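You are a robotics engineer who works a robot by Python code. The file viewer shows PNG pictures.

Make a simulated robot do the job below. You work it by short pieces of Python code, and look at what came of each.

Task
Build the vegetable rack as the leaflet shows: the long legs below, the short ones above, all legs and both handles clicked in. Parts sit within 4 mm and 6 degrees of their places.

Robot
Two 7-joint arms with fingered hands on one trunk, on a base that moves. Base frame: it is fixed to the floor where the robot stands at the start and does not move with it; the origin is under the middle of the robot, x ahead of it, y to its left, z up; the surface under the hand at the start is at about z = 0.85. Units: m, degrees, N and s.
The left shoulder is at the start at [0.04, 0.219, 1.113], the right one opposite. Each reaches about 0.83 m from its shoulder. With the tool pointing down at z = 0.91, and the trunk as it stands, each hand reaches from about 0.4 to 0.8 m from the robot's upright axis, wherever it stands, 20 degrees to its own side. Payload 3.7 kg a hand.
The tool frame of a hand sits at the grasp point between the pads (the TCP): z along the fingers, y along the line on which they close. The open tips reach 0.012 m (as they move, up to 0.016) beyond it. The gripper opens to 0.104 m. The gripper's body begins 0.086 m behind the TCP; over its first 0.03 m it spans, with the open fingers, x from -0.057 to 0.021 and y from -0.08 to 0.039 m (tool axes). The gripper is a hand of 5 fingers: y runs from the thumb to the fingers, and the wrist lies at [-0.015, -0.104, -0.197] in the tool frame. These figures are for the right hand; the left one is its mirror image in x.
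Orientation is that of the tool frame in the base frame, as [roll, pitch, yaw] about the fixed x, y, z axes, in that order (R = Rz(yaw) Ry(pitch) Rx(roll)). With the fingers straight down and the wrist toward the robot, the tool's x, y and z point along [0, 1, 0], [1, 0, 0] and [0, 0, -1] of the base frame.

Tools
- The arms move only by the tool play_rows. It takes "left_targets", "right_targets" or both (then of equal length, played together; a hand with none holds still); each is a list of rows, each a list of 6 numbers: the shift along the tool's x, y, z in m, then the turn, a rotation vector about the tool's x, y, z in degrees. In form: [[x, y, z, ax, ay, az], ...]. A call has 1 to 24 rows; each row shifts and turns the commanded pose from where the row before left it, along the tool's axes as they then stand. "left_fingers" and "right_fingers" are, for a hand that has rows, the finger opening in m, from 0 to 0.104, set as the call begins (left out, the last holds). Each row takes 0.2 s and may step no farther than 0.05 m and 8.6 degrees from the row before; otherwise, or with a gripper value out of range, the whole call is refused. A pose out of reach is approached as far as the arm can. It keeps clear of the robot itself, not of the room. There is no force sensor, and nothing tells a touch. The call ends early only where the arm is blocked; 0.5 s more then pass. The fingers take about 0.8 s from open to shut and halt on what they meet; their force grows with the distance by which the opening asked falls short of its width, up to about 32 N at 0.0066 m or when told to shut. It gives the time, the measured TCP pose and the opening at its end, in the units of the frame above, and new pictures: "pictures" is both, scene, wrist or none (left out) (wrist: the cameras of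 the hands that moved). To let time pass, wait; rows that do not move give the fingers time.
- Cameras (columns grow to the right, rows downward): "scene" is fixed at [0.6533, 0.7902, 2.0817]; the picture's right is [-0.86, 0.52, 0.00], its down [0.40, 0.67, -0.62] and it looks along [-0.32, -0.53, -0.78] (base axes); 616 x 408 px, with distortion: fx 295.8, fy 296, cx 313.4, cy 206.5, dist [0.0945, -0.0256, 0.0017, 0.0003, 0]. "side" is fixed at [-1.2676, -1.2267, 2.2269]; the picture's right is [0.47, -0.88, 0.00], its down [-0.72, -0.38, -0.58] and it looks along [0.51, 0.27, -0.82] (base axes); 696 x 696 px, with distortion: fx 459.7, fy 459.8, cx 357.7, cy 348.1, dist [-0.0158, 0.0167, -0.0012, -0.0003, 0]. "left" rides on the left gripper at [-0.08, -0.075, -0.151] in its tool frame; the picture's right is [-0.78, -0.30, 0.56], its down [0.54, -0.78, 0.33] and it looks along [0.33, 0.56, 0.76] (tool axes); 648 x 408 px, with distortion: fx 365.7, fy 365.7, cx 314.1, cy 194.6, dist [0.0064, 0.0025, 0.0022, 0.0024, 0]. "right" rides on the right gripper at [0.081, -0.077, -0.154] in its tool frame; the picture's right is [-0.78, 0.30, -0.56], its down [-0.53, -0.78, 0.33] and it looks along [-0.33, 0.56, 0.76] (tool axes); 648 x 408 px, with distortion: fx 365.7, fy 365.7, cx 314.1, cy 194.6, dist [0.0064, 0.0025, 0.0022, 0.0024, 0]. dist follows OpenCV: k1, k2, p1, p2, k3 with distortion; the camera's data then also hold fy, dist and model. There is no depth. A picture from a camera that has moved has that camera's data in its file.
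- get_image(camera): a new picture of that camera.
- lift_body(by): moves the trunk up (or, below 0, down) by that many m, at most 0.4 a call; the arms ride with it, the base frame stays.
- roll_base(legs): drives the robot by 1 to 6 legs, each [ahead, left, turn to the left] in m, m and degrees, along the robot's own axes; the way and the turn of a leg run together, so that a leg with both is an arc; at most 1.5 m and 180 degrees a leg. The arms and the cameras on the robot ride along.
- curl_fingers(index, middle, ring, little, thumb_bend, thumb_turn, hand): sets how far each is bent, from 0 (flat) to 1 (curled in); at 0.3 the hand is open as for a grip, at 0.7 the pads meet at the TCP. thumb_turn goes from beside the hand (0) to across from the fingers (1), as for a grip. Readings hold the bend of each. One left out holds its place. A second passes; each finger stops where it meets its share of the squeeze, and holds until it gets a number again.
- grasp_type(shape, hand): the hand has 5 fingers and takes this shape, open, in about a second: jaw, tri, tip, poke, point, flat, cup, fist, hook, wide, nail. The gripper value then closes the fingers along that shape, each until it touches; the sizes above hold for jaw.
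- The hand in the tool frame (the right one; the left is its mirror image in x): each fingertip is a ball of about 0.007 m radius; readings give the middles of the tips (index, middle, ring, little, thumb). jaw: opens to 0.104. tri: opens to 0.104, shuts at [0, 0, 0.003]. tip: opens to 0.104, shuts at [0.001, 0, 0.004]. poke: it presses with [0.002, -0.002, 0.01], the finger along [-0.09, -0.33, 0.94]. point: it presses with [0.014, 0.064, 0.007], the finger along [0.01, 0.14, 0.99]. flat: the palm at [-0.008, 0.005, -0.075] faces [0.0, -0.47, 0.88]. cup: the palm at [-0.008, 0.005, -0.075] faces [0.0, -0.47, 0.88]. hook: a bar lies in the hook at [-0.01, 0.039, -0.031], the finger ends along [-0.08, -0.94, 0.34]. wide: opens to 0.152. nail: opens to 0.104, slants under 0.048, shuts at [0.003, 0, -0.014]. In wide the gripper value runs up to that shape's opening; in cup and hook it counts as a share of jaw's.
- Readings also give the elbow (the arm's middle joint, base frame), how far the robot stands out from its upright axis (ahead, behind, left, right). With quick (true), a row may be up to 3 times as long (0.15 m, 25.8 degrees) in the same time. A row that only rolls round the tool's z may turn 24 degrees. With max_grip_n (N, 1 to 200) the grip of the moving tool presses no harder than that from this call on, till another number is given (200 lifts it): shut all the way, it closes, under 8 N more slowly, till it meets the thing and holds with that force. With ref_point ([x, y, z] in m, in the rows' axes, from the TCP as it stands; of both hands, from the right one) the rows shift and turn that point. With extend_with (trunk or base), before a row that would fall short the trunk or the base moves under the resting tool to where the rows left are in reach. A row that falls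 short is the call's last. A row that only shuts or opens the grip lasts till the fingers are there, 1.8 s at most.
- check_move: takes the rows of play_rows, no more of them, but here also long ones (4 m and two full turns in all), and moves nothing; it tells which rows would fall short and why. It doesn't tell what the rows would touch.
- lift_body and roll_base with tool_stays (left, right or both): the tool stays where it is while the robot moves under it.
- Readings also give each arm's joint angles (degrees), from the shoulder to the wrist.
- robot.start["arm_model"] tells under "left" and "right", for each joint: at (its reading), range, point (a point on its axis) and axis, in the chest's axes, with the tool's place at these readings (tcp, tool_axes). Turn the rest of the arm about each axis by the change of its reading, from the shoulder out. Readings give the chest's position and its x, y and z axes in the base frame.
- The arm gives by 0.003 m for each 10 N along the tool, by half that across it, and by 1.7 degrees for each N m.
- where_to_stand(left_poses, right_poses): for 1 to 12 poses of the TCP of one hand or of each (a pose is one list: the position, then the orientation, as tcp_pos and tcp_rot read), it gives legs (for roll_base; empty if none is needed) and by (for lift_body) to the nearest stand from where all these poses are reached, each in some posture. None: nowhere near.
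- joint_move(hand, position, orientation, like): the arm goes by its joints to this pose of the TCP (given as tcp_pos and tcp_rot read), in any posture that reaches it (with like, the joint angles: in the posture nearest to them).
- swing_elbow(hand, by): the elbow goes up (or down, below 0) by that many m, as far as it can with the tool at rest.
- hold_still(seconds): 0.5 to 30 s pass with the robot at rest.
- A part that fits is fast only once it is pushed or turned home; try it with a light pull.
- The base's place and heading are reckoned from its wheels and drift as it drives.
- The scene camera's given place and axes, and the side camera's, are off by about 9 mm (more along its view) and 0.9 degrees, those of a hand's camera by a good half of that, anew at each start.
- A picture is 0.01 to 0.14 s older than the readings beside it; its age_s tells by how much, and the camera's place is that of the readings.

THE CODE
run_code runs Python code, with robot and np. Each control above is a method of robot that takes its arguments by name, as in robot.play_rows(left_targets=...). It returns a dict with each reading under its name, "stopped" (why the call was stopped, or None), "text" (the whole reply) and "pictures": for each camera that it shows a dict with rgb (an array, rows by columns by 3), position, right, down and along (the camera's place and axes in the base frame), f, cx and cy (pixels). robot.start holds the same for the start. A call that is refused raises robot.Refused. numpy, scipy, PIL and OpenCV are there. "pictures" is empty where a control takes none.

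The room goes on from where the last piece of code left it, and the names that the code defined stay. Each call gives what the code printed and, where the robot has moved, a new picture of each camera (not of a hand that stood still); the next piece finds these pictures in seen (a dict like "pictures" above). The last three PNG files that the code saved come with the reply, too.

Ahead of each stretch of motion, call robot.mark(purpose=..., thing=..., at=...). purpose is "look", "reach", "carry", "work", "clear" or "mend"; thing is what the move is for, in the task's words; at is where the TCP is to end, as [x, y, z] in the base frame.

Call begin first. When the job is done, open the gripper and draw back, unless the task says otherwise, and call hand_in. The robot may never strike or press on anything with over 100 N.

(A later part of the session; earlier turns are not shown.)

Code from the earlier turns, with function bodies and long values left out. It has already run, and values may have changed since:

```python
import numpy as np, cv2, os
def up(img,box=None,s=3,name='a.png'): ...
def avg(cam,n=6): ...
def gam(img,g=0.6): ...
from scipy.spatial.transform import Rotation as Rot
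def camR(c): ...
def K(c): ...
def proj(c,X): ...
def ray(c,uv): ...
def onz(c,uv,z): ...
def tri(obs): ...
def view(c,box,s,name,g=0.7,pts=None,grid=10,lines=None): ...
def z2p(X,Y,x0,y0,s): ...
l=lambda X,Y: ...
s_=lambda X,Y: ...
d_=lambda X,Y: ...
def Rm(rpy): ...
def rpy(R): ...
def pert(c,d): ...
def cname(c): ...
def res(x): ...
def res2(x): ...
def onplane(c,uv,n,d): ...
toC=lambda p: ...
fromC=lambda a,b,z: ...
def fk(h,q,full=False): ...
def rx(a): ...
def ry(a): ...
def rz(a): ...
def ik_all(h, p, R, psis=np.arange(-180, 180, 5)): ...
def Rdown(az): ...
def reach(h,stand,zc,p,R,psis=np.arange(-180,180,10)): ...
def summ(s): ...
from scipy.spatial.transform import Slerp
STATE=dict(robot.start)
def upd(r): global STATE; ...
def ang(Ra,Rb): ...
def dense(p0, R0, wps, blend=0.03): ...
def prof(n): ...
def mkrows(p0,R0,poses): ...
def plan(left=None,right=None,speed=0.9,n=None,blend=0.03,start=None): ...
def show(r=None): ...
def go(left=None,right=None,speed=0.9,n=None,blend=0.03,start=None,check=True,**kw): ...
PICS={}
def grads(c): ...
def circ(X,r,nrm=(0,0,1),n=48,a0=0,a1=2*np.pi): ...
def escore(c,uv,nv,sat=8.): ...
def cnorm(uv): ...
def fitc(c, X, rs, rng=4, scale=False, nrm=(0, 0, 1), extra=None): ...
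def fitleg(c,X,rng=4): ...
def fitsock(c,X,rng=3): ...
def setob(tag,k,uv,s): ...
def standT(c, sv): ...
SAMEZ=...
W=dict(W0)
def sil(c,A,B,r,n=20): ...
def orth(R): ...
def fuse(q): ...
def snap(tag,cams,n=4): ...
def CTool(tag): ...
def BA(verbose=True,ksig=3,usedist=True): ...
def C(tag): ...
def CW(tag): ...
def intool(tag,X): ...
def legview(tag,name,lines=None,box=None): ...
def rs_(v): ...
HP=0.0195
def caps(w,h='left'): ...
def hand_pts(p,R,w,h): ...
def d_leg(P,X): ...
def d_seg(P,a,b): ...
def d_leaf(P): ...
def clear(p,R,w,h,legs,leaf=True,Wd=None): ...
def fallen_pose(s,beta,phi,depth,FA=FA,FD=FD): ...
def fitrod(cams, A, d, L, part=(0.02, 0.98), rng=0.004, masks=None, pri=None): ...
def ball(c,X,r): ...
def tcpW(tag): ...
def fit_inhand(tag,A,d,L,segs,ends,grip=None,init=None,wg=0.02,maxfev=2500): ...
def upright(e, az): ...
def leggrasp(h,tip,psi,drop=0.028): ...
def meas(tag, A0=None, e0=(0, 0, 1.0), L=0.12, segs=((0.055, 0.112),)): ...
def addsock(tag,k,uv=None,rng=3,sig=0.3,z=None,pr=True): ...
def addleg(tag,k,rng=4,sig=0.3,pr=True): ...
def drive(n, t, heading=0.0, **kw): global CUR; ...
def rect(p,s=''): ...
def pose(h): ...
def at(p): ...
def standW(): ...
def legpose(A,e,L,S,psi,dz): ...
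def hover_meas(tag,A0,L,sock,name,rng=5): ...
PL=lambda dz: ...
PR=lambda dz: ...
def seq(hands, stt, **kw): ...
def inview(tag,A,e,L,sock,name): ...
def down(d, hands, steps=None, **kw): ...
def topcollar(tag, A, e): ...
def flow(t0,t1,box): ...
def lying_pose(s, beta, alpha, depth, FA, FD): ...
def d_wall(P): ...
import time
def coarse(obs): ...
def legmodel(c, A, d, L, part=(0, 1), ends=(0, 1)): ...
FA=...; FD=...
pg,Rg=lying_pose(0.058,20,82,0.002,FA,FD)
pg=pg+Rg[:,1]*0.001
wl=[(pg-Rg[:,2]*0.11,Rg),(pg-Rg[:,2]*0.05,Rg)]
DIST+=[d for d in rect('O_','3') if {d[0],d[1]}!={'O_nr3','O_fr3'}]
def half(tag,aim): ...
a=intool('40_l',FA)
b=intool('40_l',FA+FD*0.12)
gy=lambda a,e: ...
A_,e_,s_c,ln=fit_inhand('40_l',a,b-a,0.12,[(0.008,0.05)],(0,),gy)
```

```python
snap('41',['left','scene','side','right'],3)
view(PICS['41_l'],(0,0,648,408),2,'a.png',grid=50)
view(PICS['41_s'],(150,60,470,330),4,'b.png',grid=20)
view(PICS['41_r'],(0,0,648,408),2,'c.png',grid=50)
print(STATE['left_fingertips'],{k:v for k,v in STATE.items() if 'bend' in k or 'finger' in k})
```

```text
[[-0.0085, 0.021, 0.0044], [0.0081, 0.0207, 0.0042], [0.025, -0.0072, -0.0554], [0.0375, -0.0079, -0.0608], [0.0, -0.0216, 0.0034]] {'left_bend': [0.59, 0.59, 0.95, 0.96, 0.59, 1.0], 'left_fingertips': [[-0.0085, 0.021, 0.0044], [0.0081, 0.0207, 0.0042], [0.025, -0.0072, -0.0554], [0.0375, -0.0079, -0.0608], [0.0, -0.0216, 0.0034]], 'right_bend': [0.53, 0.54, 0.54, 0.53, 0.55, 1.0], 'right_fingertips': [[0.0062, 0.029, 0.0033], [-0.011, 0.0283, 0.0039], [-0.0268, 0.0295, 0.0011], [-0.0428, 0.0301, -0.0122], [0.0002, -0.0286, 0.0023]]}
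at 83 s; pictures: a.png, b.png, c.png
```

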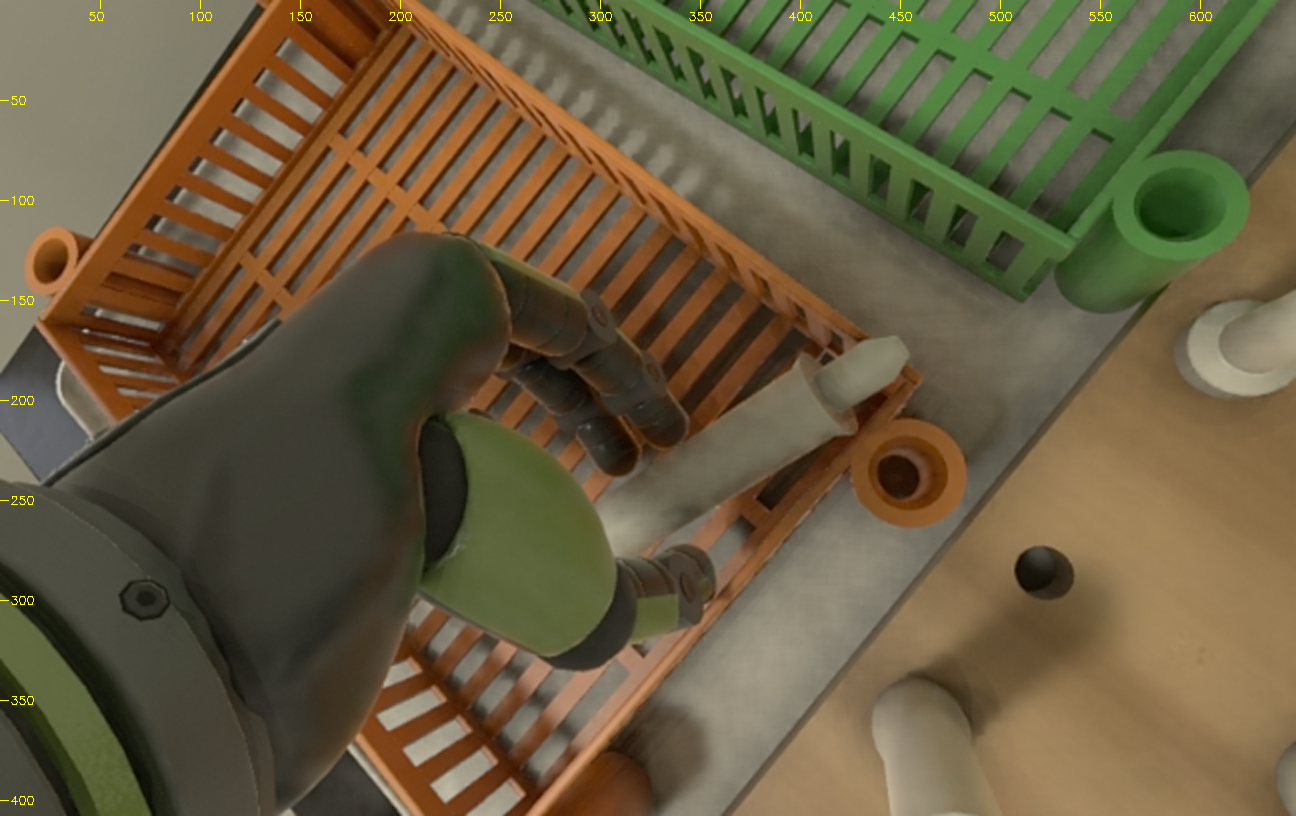

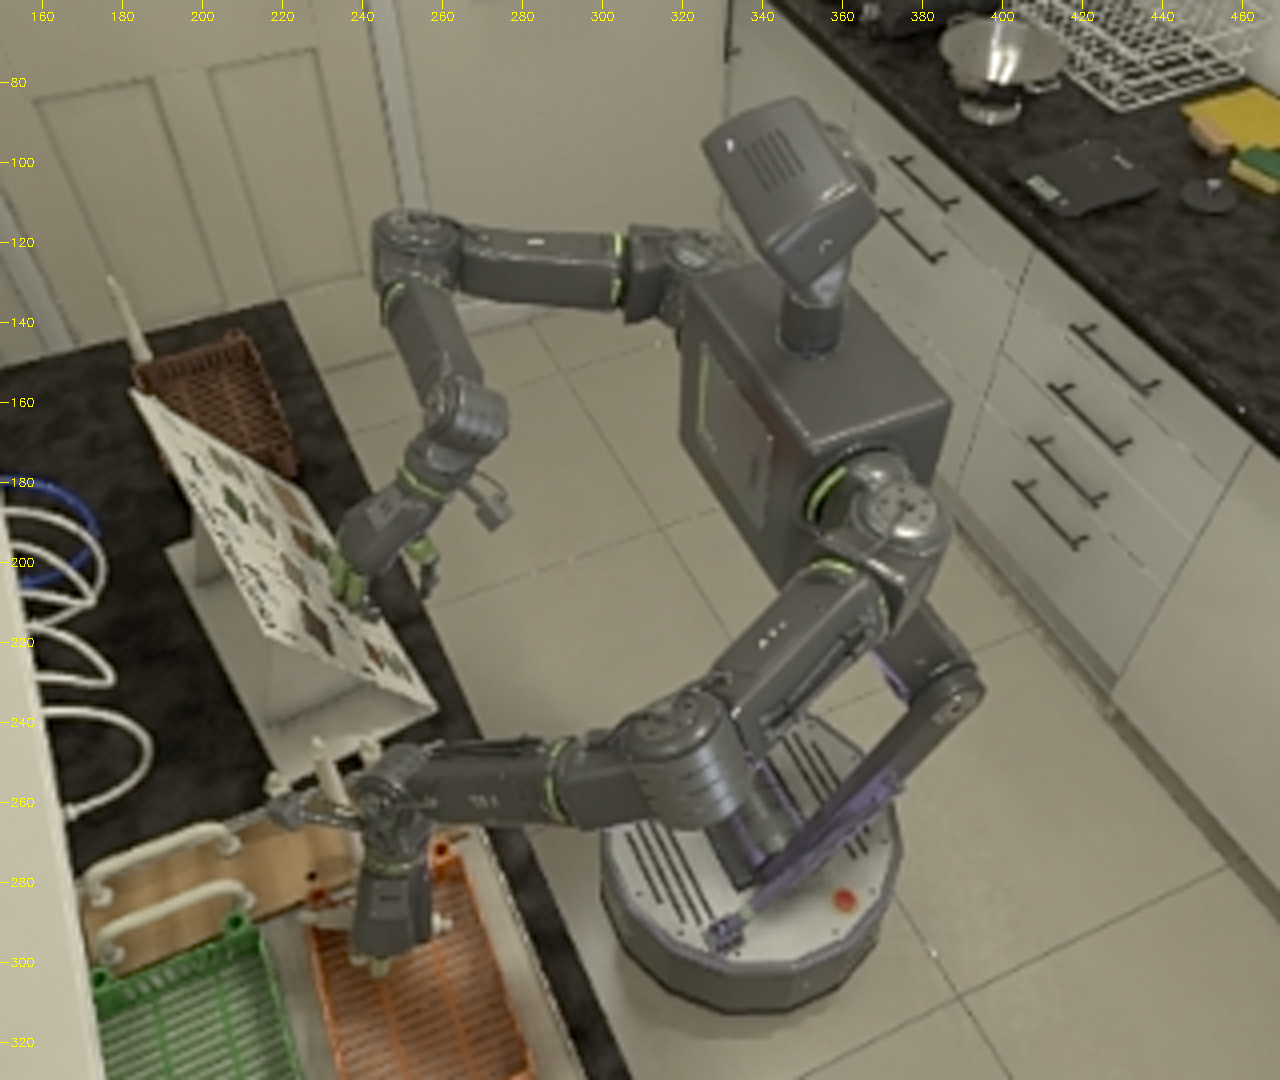

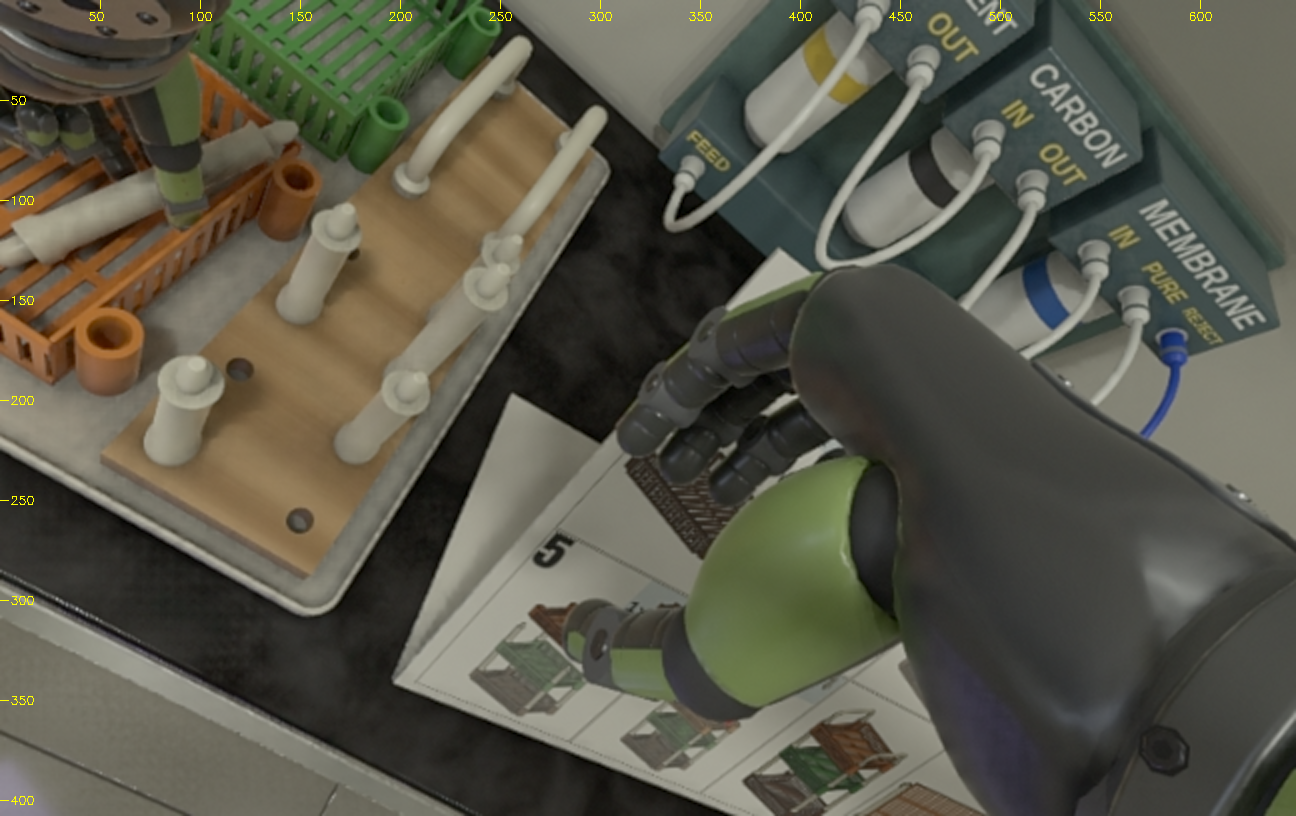

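```python
robot.mark(purpose='mend',thing='fallen long leg',at=at(pose('left')[0]))
r=upd(robot.curl_fingers(hand='left',index=0.645,middle=0.639,thumb_bend=0.659))
print(r['left_fingertips'],r['left_bend'])
time.sleep(0.4)
r=upd(robot.hold_still(seconds=0.5)); print(r['left_fingertips'],r['left_bend'])
snap('42',['left','right'],3)
A_,e_,sc_,ln=fit_inhand('42_l',[-0.056,-0.004,-0.007],[0.989,0.05,0.135],0.12,[(0.008,0.05)],[0])
print(A_,e_,sc_,A_+e_*(-A_[0]/e_[0]))
view(CTool('42_l'),(260,130,500,340),5,'a.png',grid=20,lines=ln)
view(PICS['42_r'],(0,0,200,160),6,'b.png',grid=20)
```

```text
[[-0.0055, 0.0148, 0.0043], [0.0123, 0.017, 0.0043], [0.025, -0.0072, -0.0554], [0.0375, -0.0079, -0.0608], [0.0007, -0.0141, 0.0028]] [0.64, 0.63, 0.95, 0.96, 0.66, 1.0]
[[-0.006, 0.0145, 0.0038], [0.0128, 0.0157, 0.0042], [0.025, -0.0072, -0.0554], [0.0375, -0.0079, -0.0608], [0.0, -0.0151, 0.0013]] [0.64, 0.63, 0.95, 0.96, 0.63, 1.0]
[-0.0557 -0.003  -0.0086] [0.9902 0.0382 0.1345] 8.571316552518557 [ 0.     -0.0009 -0.001 ]
at 85 s; pictures: scene, left, side, a.png, b.png
```

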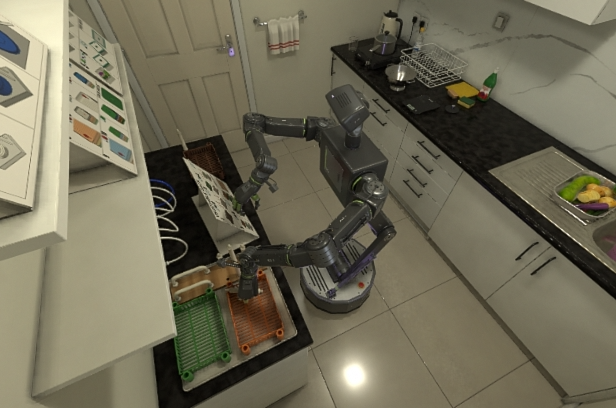

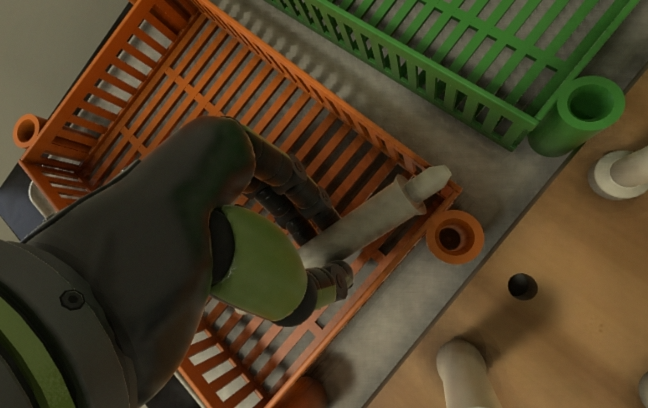

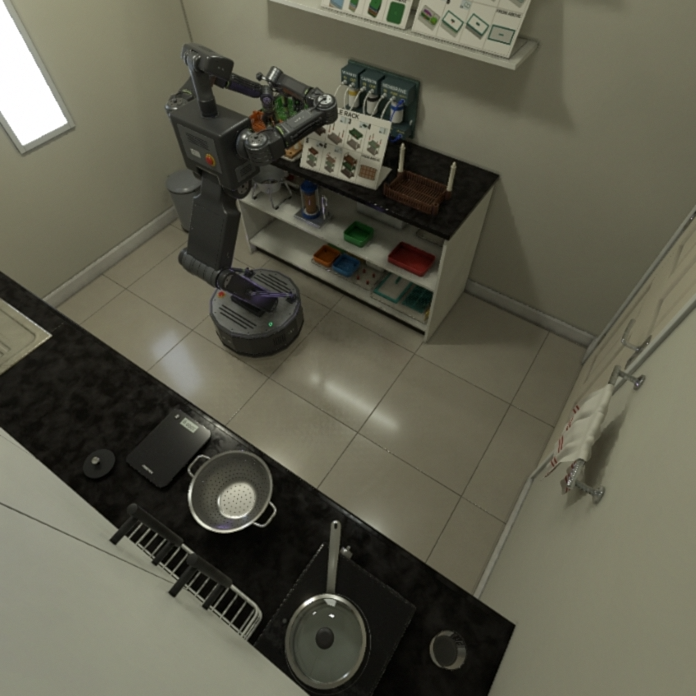

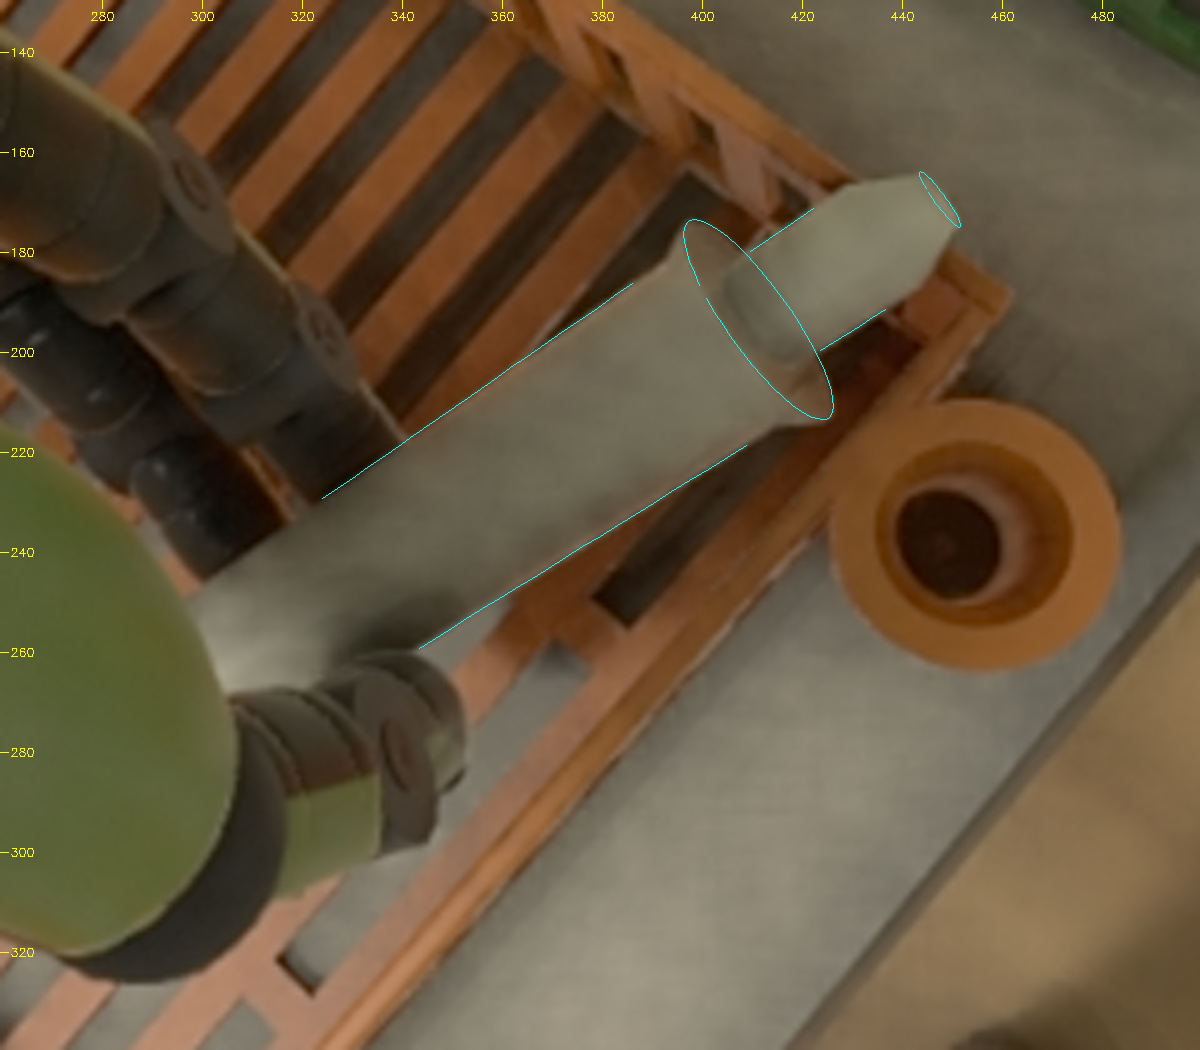

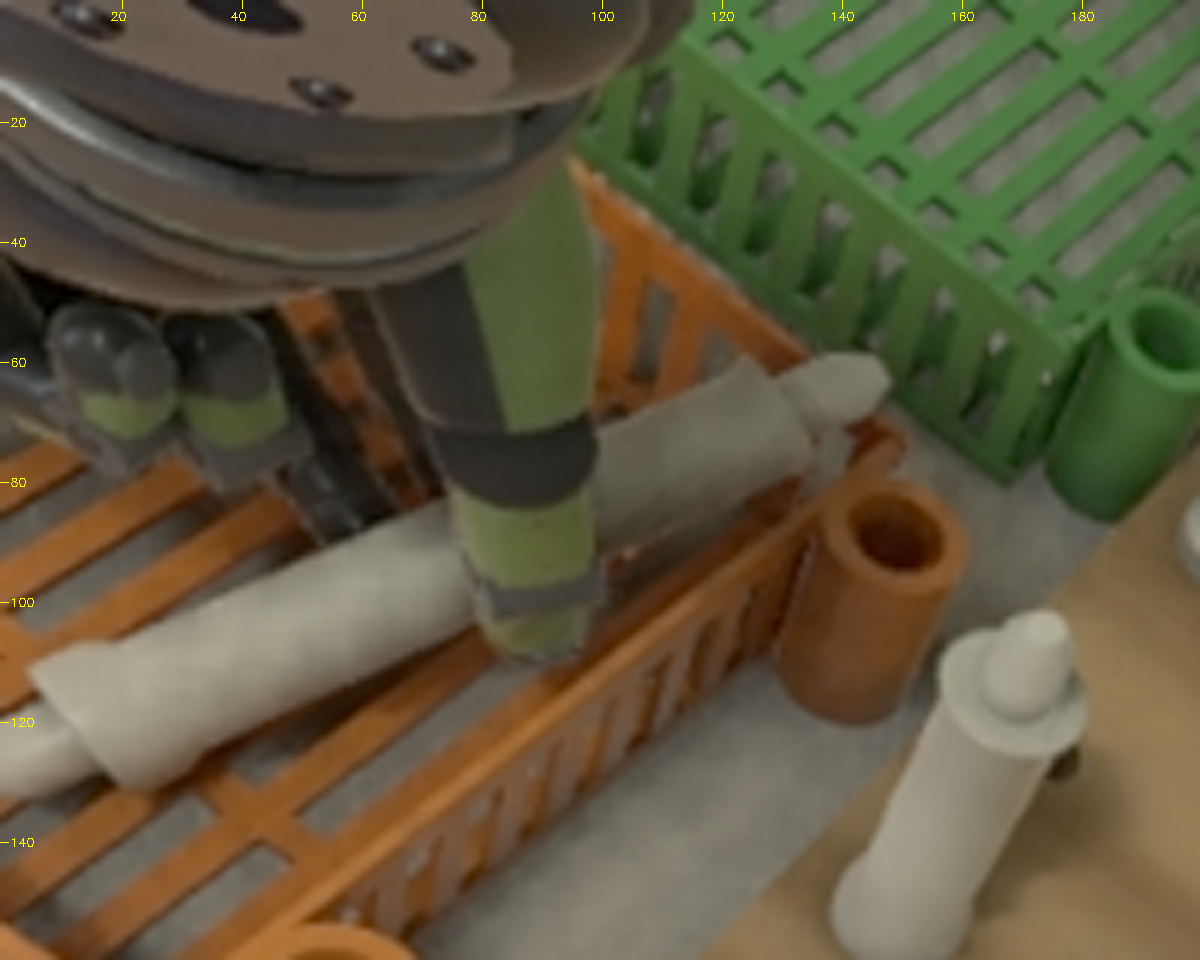

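```python
p,R=pose('left'); print(toC(p), toC(p-R[:,2]*0.01)-toC(p), toC(p+R@(A_+e_*0.134)), toC(p+R@(A_-e_*HP)))
AL,eL=A_.copy(),e_.copy()
dirn=-R[:,2]*0.5+np.array([0,0,0.5]); dirn/=np.linalg.norm(dirn)
robot.mark(purpose='mend',thing='fallen long leg',at=at(p+dirn*0.03))
r=seq({'left':[(p+dirn*s,R) for s in (0.003,0.009,0.019,0.030)]},{'left':(p,R)})
snap('43',['left','right'],3)
A_,e_,sc_,ln=fit_inhand('43_l',AL,eL,0.12,[(0.008,0.05)],[0])
print(A_,e_,sc_,A_+e_*(-A_[0]/e_[0]),r['left_bend'])
view(CTool('43_l'),(260,130,500,340),5,'a.png',grid=20,lines=ln)
view(PICS['43_r'],(0,0,200,160),6,'b.png',grid=20)
```

```text
[0.589  0.278  0.8915] [-0.0003  0.0038  0.0092] [0.5196 0.3041 0.8686] [0.6559 0.2519 0.9163]
left short of the aim, mm [-0.7  0.5  0.1] deg 0.00 [[-0.006, 0.0145, 0.0038], [0.0128, 0.0157, 0.0042]] [0.0, -0.0151, 0.0013]
[-0.0557 -0.0031 -0.0084] [0.9934 0.0279 0.1113] 7.763777247526604 [ 0.     -0.0015 -0.0021] [0.64, 0.63, 0.95, 0.96, 0.63, 1.0]
at 86 s; pictures: scene, left, side, a.png, b.png
```

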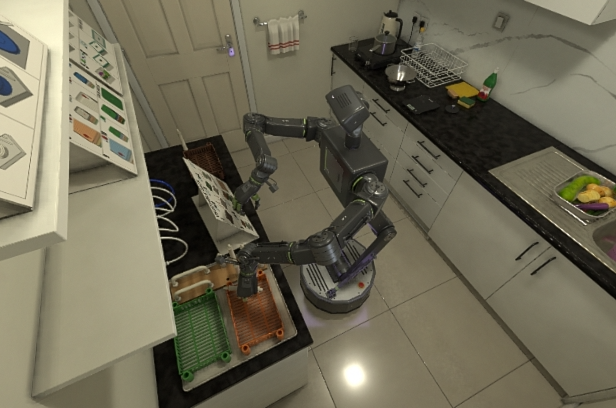

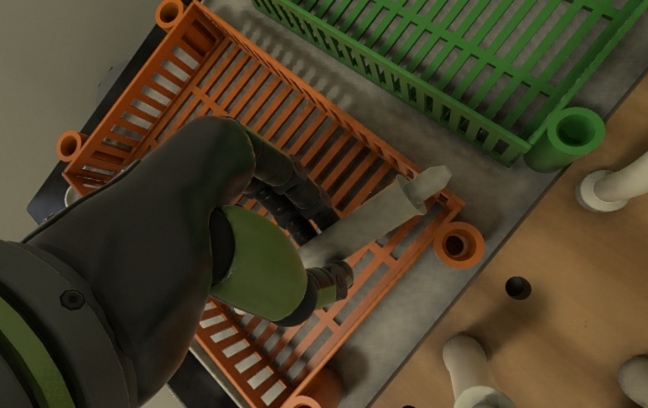

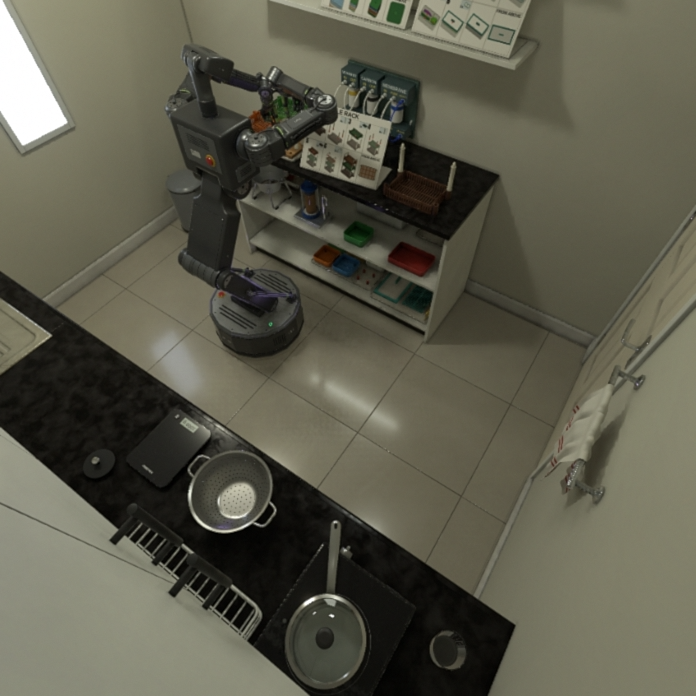

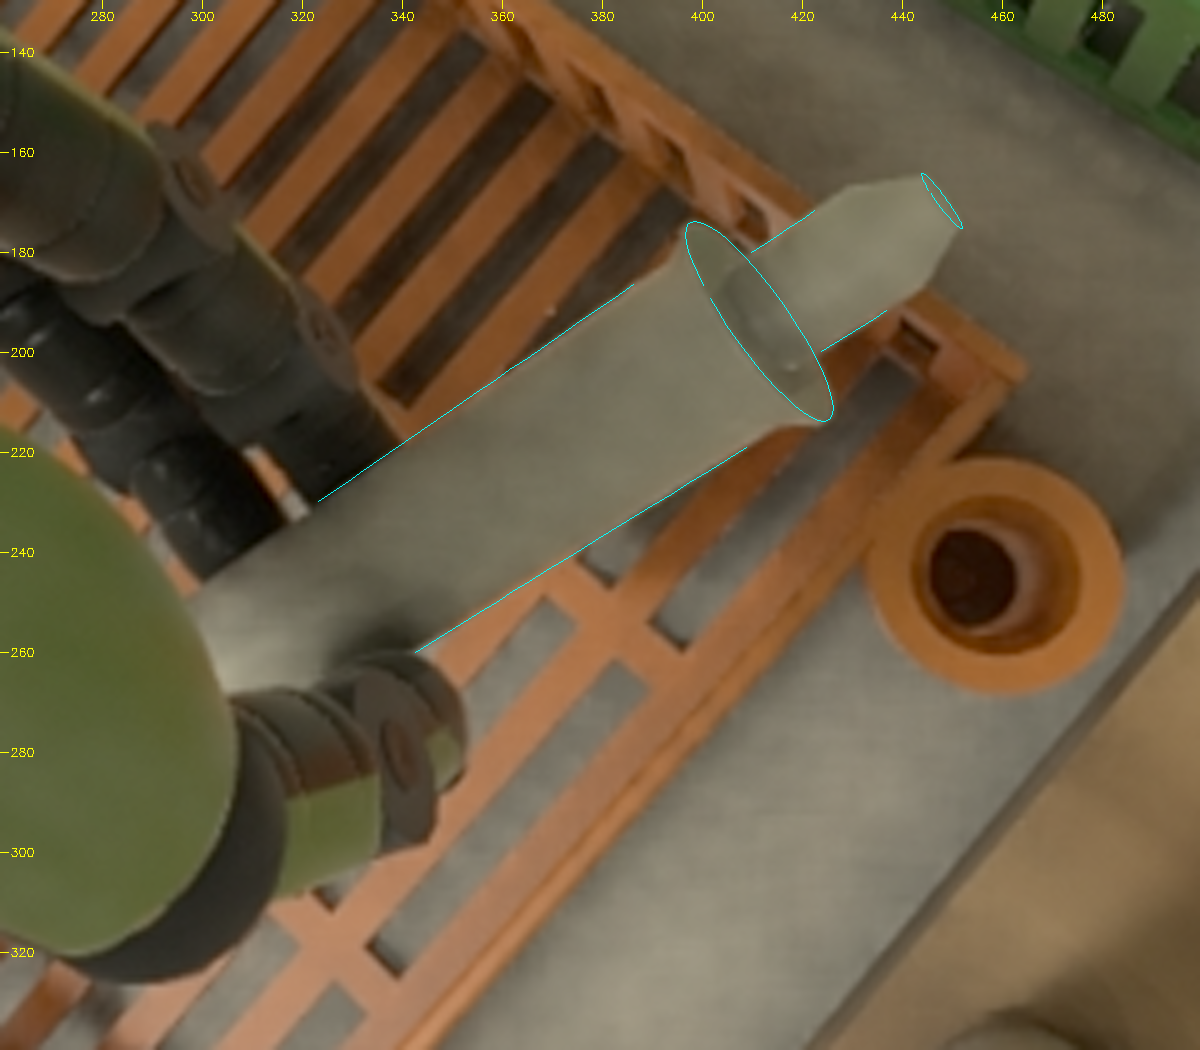

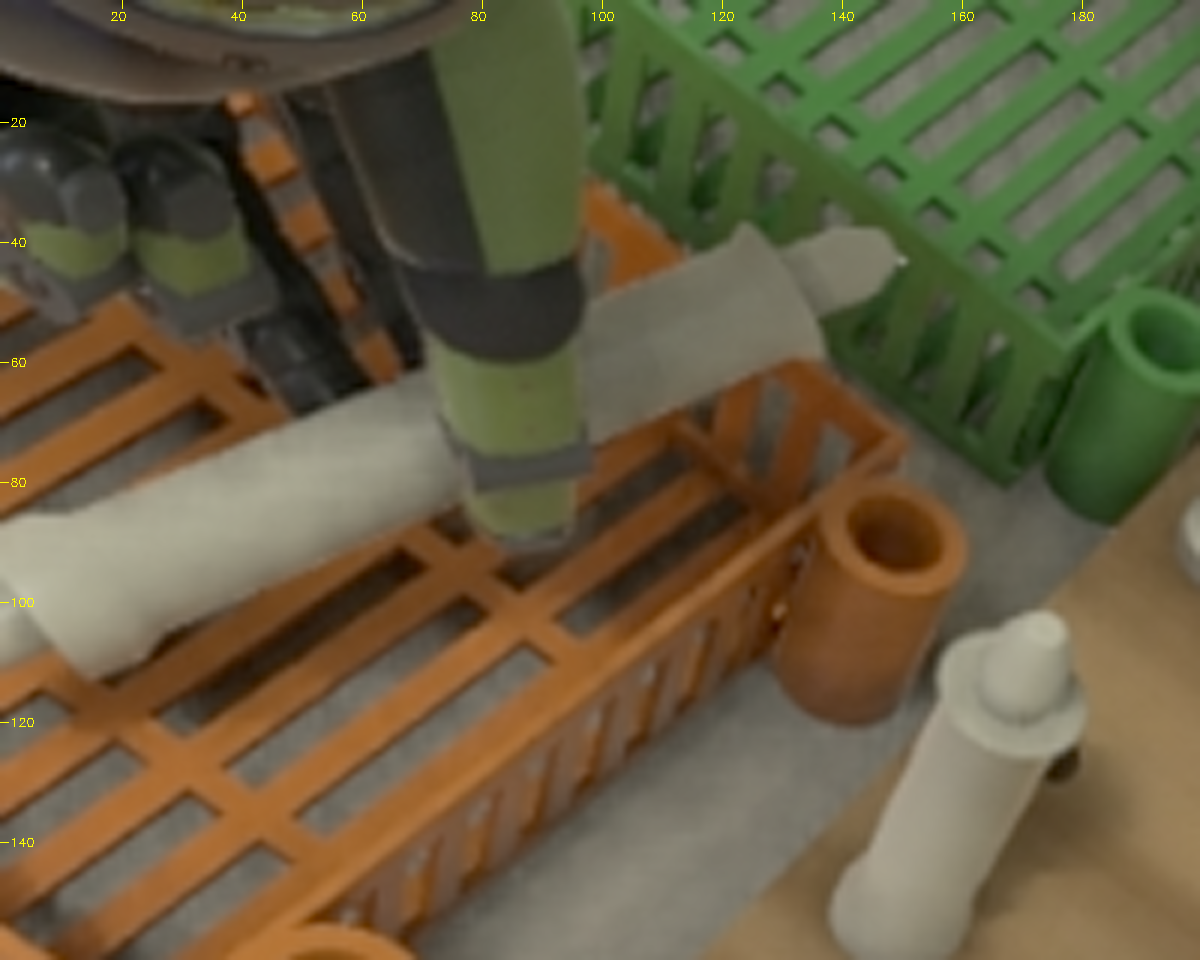

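```python
AL,eL=np.array([-0.0557,-0.003,-0.0085]),np.array([0.992,0.033,0.123]); eL/=np.linalg.norm(eL)
print({k:toC(W[k]).round(4) for k in('A2','A3','A4','B1','B3','br_nl','br_nr','Lfl','Lfr')})
for psi in(-10,0,5,10,15,20,30):
    R=Rdown(psi-6.4); p=W['A3']+[0,0,-0.040]-R@np.array([-0.001,0,0])
    print(psi,clear(p,R,0.042,'right',['A2','A4','B1','B3']),summ(reach('right',standW(),1.226,p,R)))
print()
for psi in(20,30,40,50,60,70):
    p,R=legpose(AL,eL,0.12,W['br_nl'],psi,0)
    st=np.r_[fromC(0.02,-0.70,0)[:2],-6.4]
    print(psi,toC(p).round(3),clear(p,R,0.018,'left',['Lfl']),summ(reach('left',st,1.226,p,R)),'|',summ(reach('left',st,1.226,p+[0,0,0.15],R)))
```

```text
{'A2': array([0.5359, 0.121 , 0.9786]), 'A3': array([0.586 , 0.121 , 1.0134]), 'A4': array([0.6358, 0.1211, 0.9786]), 'B1': array([0.4859, 0.191 , 0.9786]), 'B3': array([0.5853, 0.1908, 0.9786]), 'br_nl': array([ 0.5069, -0.4392,  0.8989]), 'br_nr': array([ 0.5051, -0.7012,  0.8989]), 'Lfl': array([ 0.6369, -0.4397,  1.0381]), 'Lfr': array([ 0.6349, -0.7017,  1.0381])}
-10 {'A2': '8t', 'A4': '3i', 'B1': '75t', 'B3': '51t', 'leaf': '18pl'} psi90 m20 q[ 85  -3 -93  60  51 -75  78]
0 {'A2': '7t', 'A4': '6i', 'B1': '79t', 'B3': '52i', 'leaf': '18pl'} psi90 m23 q[ 85   0 -93  63  52 -70  70]
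5 {'A2': '7t', 'A4': '5m', 'B1': '81t', 'B3': '50i', 'leaf': '17pl'} psi90 m25 q[ 85   2 -93  65  54 -67  65]
10 {'A2': '7t', 'A4': '3m', 'B1': '83t', 'B3': '47i', 'leaf': '16pl'} psi90 m26 q[ 85   3 -93  65  55 -64  60]
15 {'A2': '8t', 'A4': '3m', 'B1': '85t', 'B3': '45i', 'leaf': '14pl'} psi90 m27 q[ 85   4 -93  66  57 -61  54]
20 {'A2': '9t', 'A4': '3m', 'B1': '88t', 'B3': '42i', 'leaf': '13pl'} psi90 m28 q[ 85   5 -93  66  60 -58  48]
30 {'A2': '12t', 'A4': '0r', 'B1': '93t', 'B3': '37i', 'leaf': '6wrist'} psi90 m30 q[ 85   7 -92  65  67 -53  34]

20 [ 0.509 -0.44   0.963] {'Lfl': '93i', 'leaf': '1l'} psi30 m44 q[ -4  24  15 100  94 -46  20] | psi0 m28 q[ 16  10  32 116  68 -79  46]
30 [ 0.509 -0.44   0.963] {'Lfl': '95i', 'leaf': '9l'} psi30 m37 q[ -9  21  14 107  82 -35  30] | psi-10 m20 q[ 16   0  36 124  55 -80  47]
40 [ 0.509 -0.44   0.963] {'Lfl': '96i', 'leaf': '17l'} psi20 m31 q[-11  12  16 113  63 -31  41] | psi-10 m13 q[ 12  -4  32 131  44 -73  53]
50 [ 0.509 -0.439  0.963] {'Lfl': '97i', 'leaf': '26l'} psi10 m27 q[-12   4  15 117  41 -27  55] | psi-20 m8 q[ 12 -14  31 136  29 -70  52]
60 [ 0.509 -0.439  0.963] {'Lfl': '100i', 'leaf': '34l'} psi10 m24 q[-15   5   7 120  -2 -23  96] | psi-20 m5 q[  8 -17  22 139  12 -61  61]
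70 [ 0.509 -0.439  0.963] {'Lfl': '102i', 'leaf': '40r'} psi10 m24 q[-14   8  -3 120 -41 -32 133] | psi-20 m5 q[  4 -18  12 139  -9 -55  75]
at 86 s; pictures: none, as the robot has not moved
```

```python
pl,Rl=pose('left'); pr,Rr=pose('right')
Rc=upright(eL,35-6.4); pc=fromC(0.51,0.34,1.11)
Rmid=Slerp([0,1],Rot.from_matrix([Rl,Rc]))(0.25).as_matrix()
WL=[(pl+fromC(-0.01,0.02,0.075),Rmid),(pc,Rc)]
RA3=Rdown(3-6.4); pA3=W['A3']+[0,0,-0.040]-RA3@np.array([-0.001,0,0])
WR=[(fromC(0.50,0.128,1.10),RA3),(pA3+[0,0,0.075],RA3)]
rows,path=plan(left=WL,right=WR,speed=0.8)
print(ang(Rl,Rc),len(path['left']))
print(robot.check_move(**rows)['text'][:600])
for (p,R),(q,Q) in zip(path['left'],path['right']):
    N1,P1,R1=hand_pts(p,R,0.018,'left'); N2,P2,R2=hand_pts(q,Q,0.042,'right')
    D=np.linalg.norm(P1[:,None]-P2[None],axis=2)-R1[:,None]-R2[None]
    print(toC(p).round(3),'low end',toC(p+R@(AL+eL*0.134)).round(3),'minz %.3f'%(P1[:,2]-R1).min(),'hands %.3f'%D.min(),toC(q).round(3),clear(q,Q,0.042,'right',['A3']),summ(reach('left',standW(),1.226,p,R)))
```

```text
73.74447628336509 13
every row is in reach
left fingertips at the last pose, as now bent (base frame): [[0.558, 0.281, 1.116], [0.557, 0.284, 1.098], [0.508, 0.326, 1.093], [0.503, 0.331, 1.082], [0.53, 0.269, 1.111]]
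right fingertips at the last pose, as now bent (base frame): [[0.622, 0.058, 1.043], [0.62, 0.041, 1.043], [0.62, 0.025, 1.046], [0.621, 0.009, 1.059], [0.564, 0.056, 1.044]]
[0.587 0.287 0.93 ] low end [0.518 0.313 0.906] minz 0.911 hands 0.156 [0.466 0.067 1.112] {'A3': '129i', 'leaf': '77m'} psi100 m44 q[  88   37 -102   77   71  -71  117]
[0.584 0.292 0.95 ] low end [0.517 0.318 0.92 ] minz 0.929 hands 0.144 [0.472 0.078 1.11 ] {'A3': '121i', 'leaf': '72r'} psi100 m44 q[  90   42 -103   83   69  -68  119]
[0.58  0.299 0.977] low end [0.518 0.325 0.939] minz 0.953 hands 0.124 [0.48  0.091 1.107] {'A3': '111i', 'leaf': '66r'} psi90 m45 q[  83   49  -89   91 -119   70  -62]
[0.575 0.305 0.999] low end [0.517 0.33  0.953] minz 0.972 hands 0.113 [0.487 0.105 1.104] {'A3': '103i', 'leaf': '62l'} psi90 m47 q[ 83  54 -89  97  59 -65 121]
[0.567 0.31  1.014] low end [0.515 0.333 0.961] minz 0.985 hands 0.111 [0.496 0.116 1.101] {'A3': '95i', 'leaf': '56l'} psi70 m41 q[ 56  54 -53 103  48 -72 113]
[0.559 0.314 1.027] low end [0.513 0.335 0.969] minz 0.994 hands 0.100 [0.506 0.123 1.096] {'A3': '85m', 'leaf': '49l'} psi50 m37 q[ 36  45 -23 107  39 -77 101]
[0.551 0.318 1.041] low end [0.511 0.337 0.977] minz 1.004 hands 0.097 [0.518 0.126 1.089] {'A3': '73m', 'leaf': '40l'} psi30 m33 q[ 26  32  -3 111  33 -81  87]
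[0.543 0.323 1.054] low end [0.51  0.338 0.986] minz 1.014 hands 0.105 [0.531 0.126 1.081] {'A3': '61m', 'leaf': '29l'} psi10 m30 q[ 23  16  12 114  29 -84  71]
[0.535 0.327 1.068] low end [0.509 0.339 0.996] minz 1.025 hands 0.121 [0.544 0.125 1.073] {'A3': '50m', 'leaf': '23l'} psi0 m27 q[ 22   9  21 117  31 -83  62]
[0.527 0.331 1.081] low end [0.509 0.34  1.006] minz 1.037 hands 0.141 [0.558 0.124 1.065] {'A3': '41m', 'leaf': '20l'} psi0 m26 q[ 19   9  23 118  37 -77  60]
[0.519 0.335 1.095] low end [0.508 0.34  1.018] minz 1.048 hands 0.135 [0.571 0.123 1.057] {'A3': '35m', 'leaf': '19pl'} psi0 m25 q[ 17   9  26 119  44 -72  57]
[0.513 0.339 1.105] low end [0.508 0.341 1.028] minz 1.056 hands 0.127 [0.581 0.122 1.051] {'A3': '33i', 'leaf': '18pl'} psi0 m25 q[ 15   8  28 119  49 -68  55]
[0.51 0.34 1.11] low end [0.508 0.341 1.032] minz 1.058 hands 0.125 [0.586 0.122 1.048] {'A3': '33t', 'leaf': '19pl'} psi0 m25 q[ 14   8  29 119  52 -67  54]
at 86 s; pictures: scene, side
```

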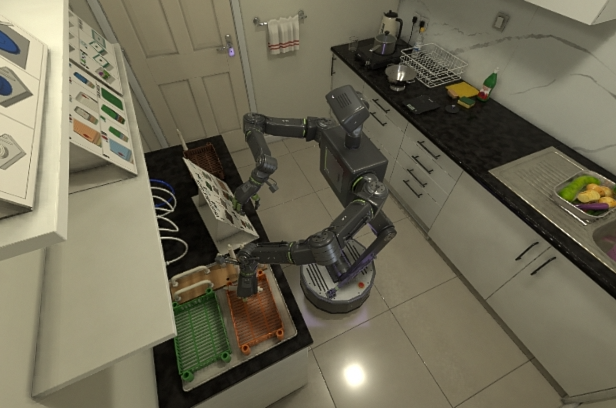

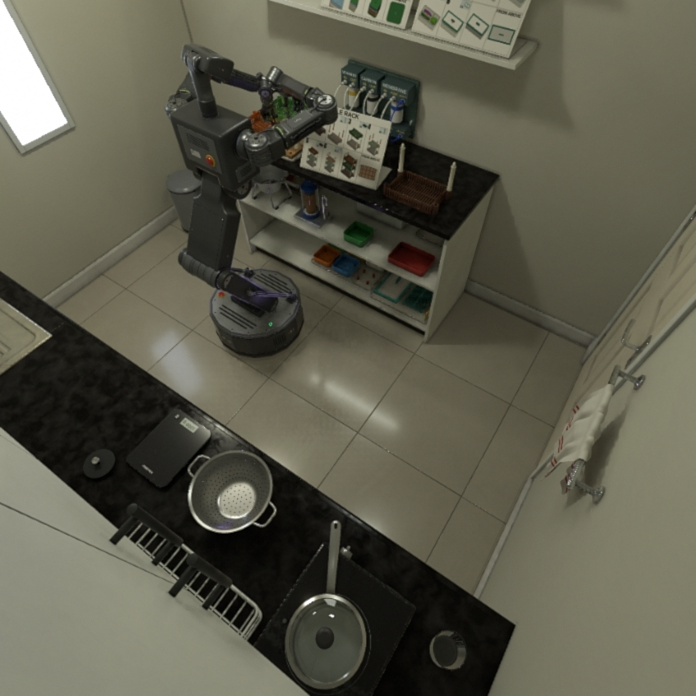

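```python
robot.mark(purpose='reach',thing='last long leg (right hand), while the left turns its leg upright',at=at(pA3))
r=go(left=WL,right=WR,speed=0.75)
show()
snap('44',['left','right','scene'],3)
A_,e_,sc_,ln=fit_inhand('44_l',AL,eL,0.12,[(0.008,0.05)],[0])
print(A_,e_,sc_,A_+e_*(-A_[0]/e_[0]),r['left_bend'],r['left_fingertips'])
view(CTool('44_l'),(0,0,648,408),2,'a.png',grid=50,lines=ln)
c=CW('44_r'); ls=[]
for k in('A2','A3','A4','B1','B3'): ls+=[proj(c,circ(W[k],0.003,np.array([0,0,1.]))),proj(c,circ(W[k]-[0,0,HP],0.0112,np.array([0,0,1.])))]
view(c,(0,0,648,408),2,'b.png',grid=50,lines=ls)
```

```text
left rows 14 err mm [-1.4  0.3  0.7] deg 0.47
right rows 14 err mm [ 2.2 -0.2  0. ] deg 0.30
t=90.4 stopped: None base [-0.0167, 0.0696, -8.0] chest [-0.011, 0.0719, 1.2256]
  left [0.5417, 0.2795, 1.1107] [-168.5, 82.8, 129.9] w 0.0146 q [8.6, 78.1, -22.2, 120.8, -12.2, -18.2, 173.8] el [0.1237, 0.5841, 1.1561]
  right [0.5956, 0.0538, 1.0484] [179.9, 0.2, 86.6] w 0.0419 q [93.2, 2.6, -90.8, 67.3, -120.2, 73.2, -114.7] el [0.3108, -0.1913, 1.2433]
[-0.0554 -0.0031 -0.0083] [0.9897 0.0369 0.1382] 7.430283013097673 [ 0.     -0.001  -0.0005] [0.64, 0.63, 0.95, 0.96, 0.63, 1.0] [[-0.006, 0.0145, 0.0038], [0.0128, 0.0157, 0.0042], [0.025, -0.0072, -0.0554], [0.0375, -0.0079, -0.0608], [0.0, -0.0151, 0.0013]]
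at 90 s; pictures: scene, right, left, side, a.png, b.png
```

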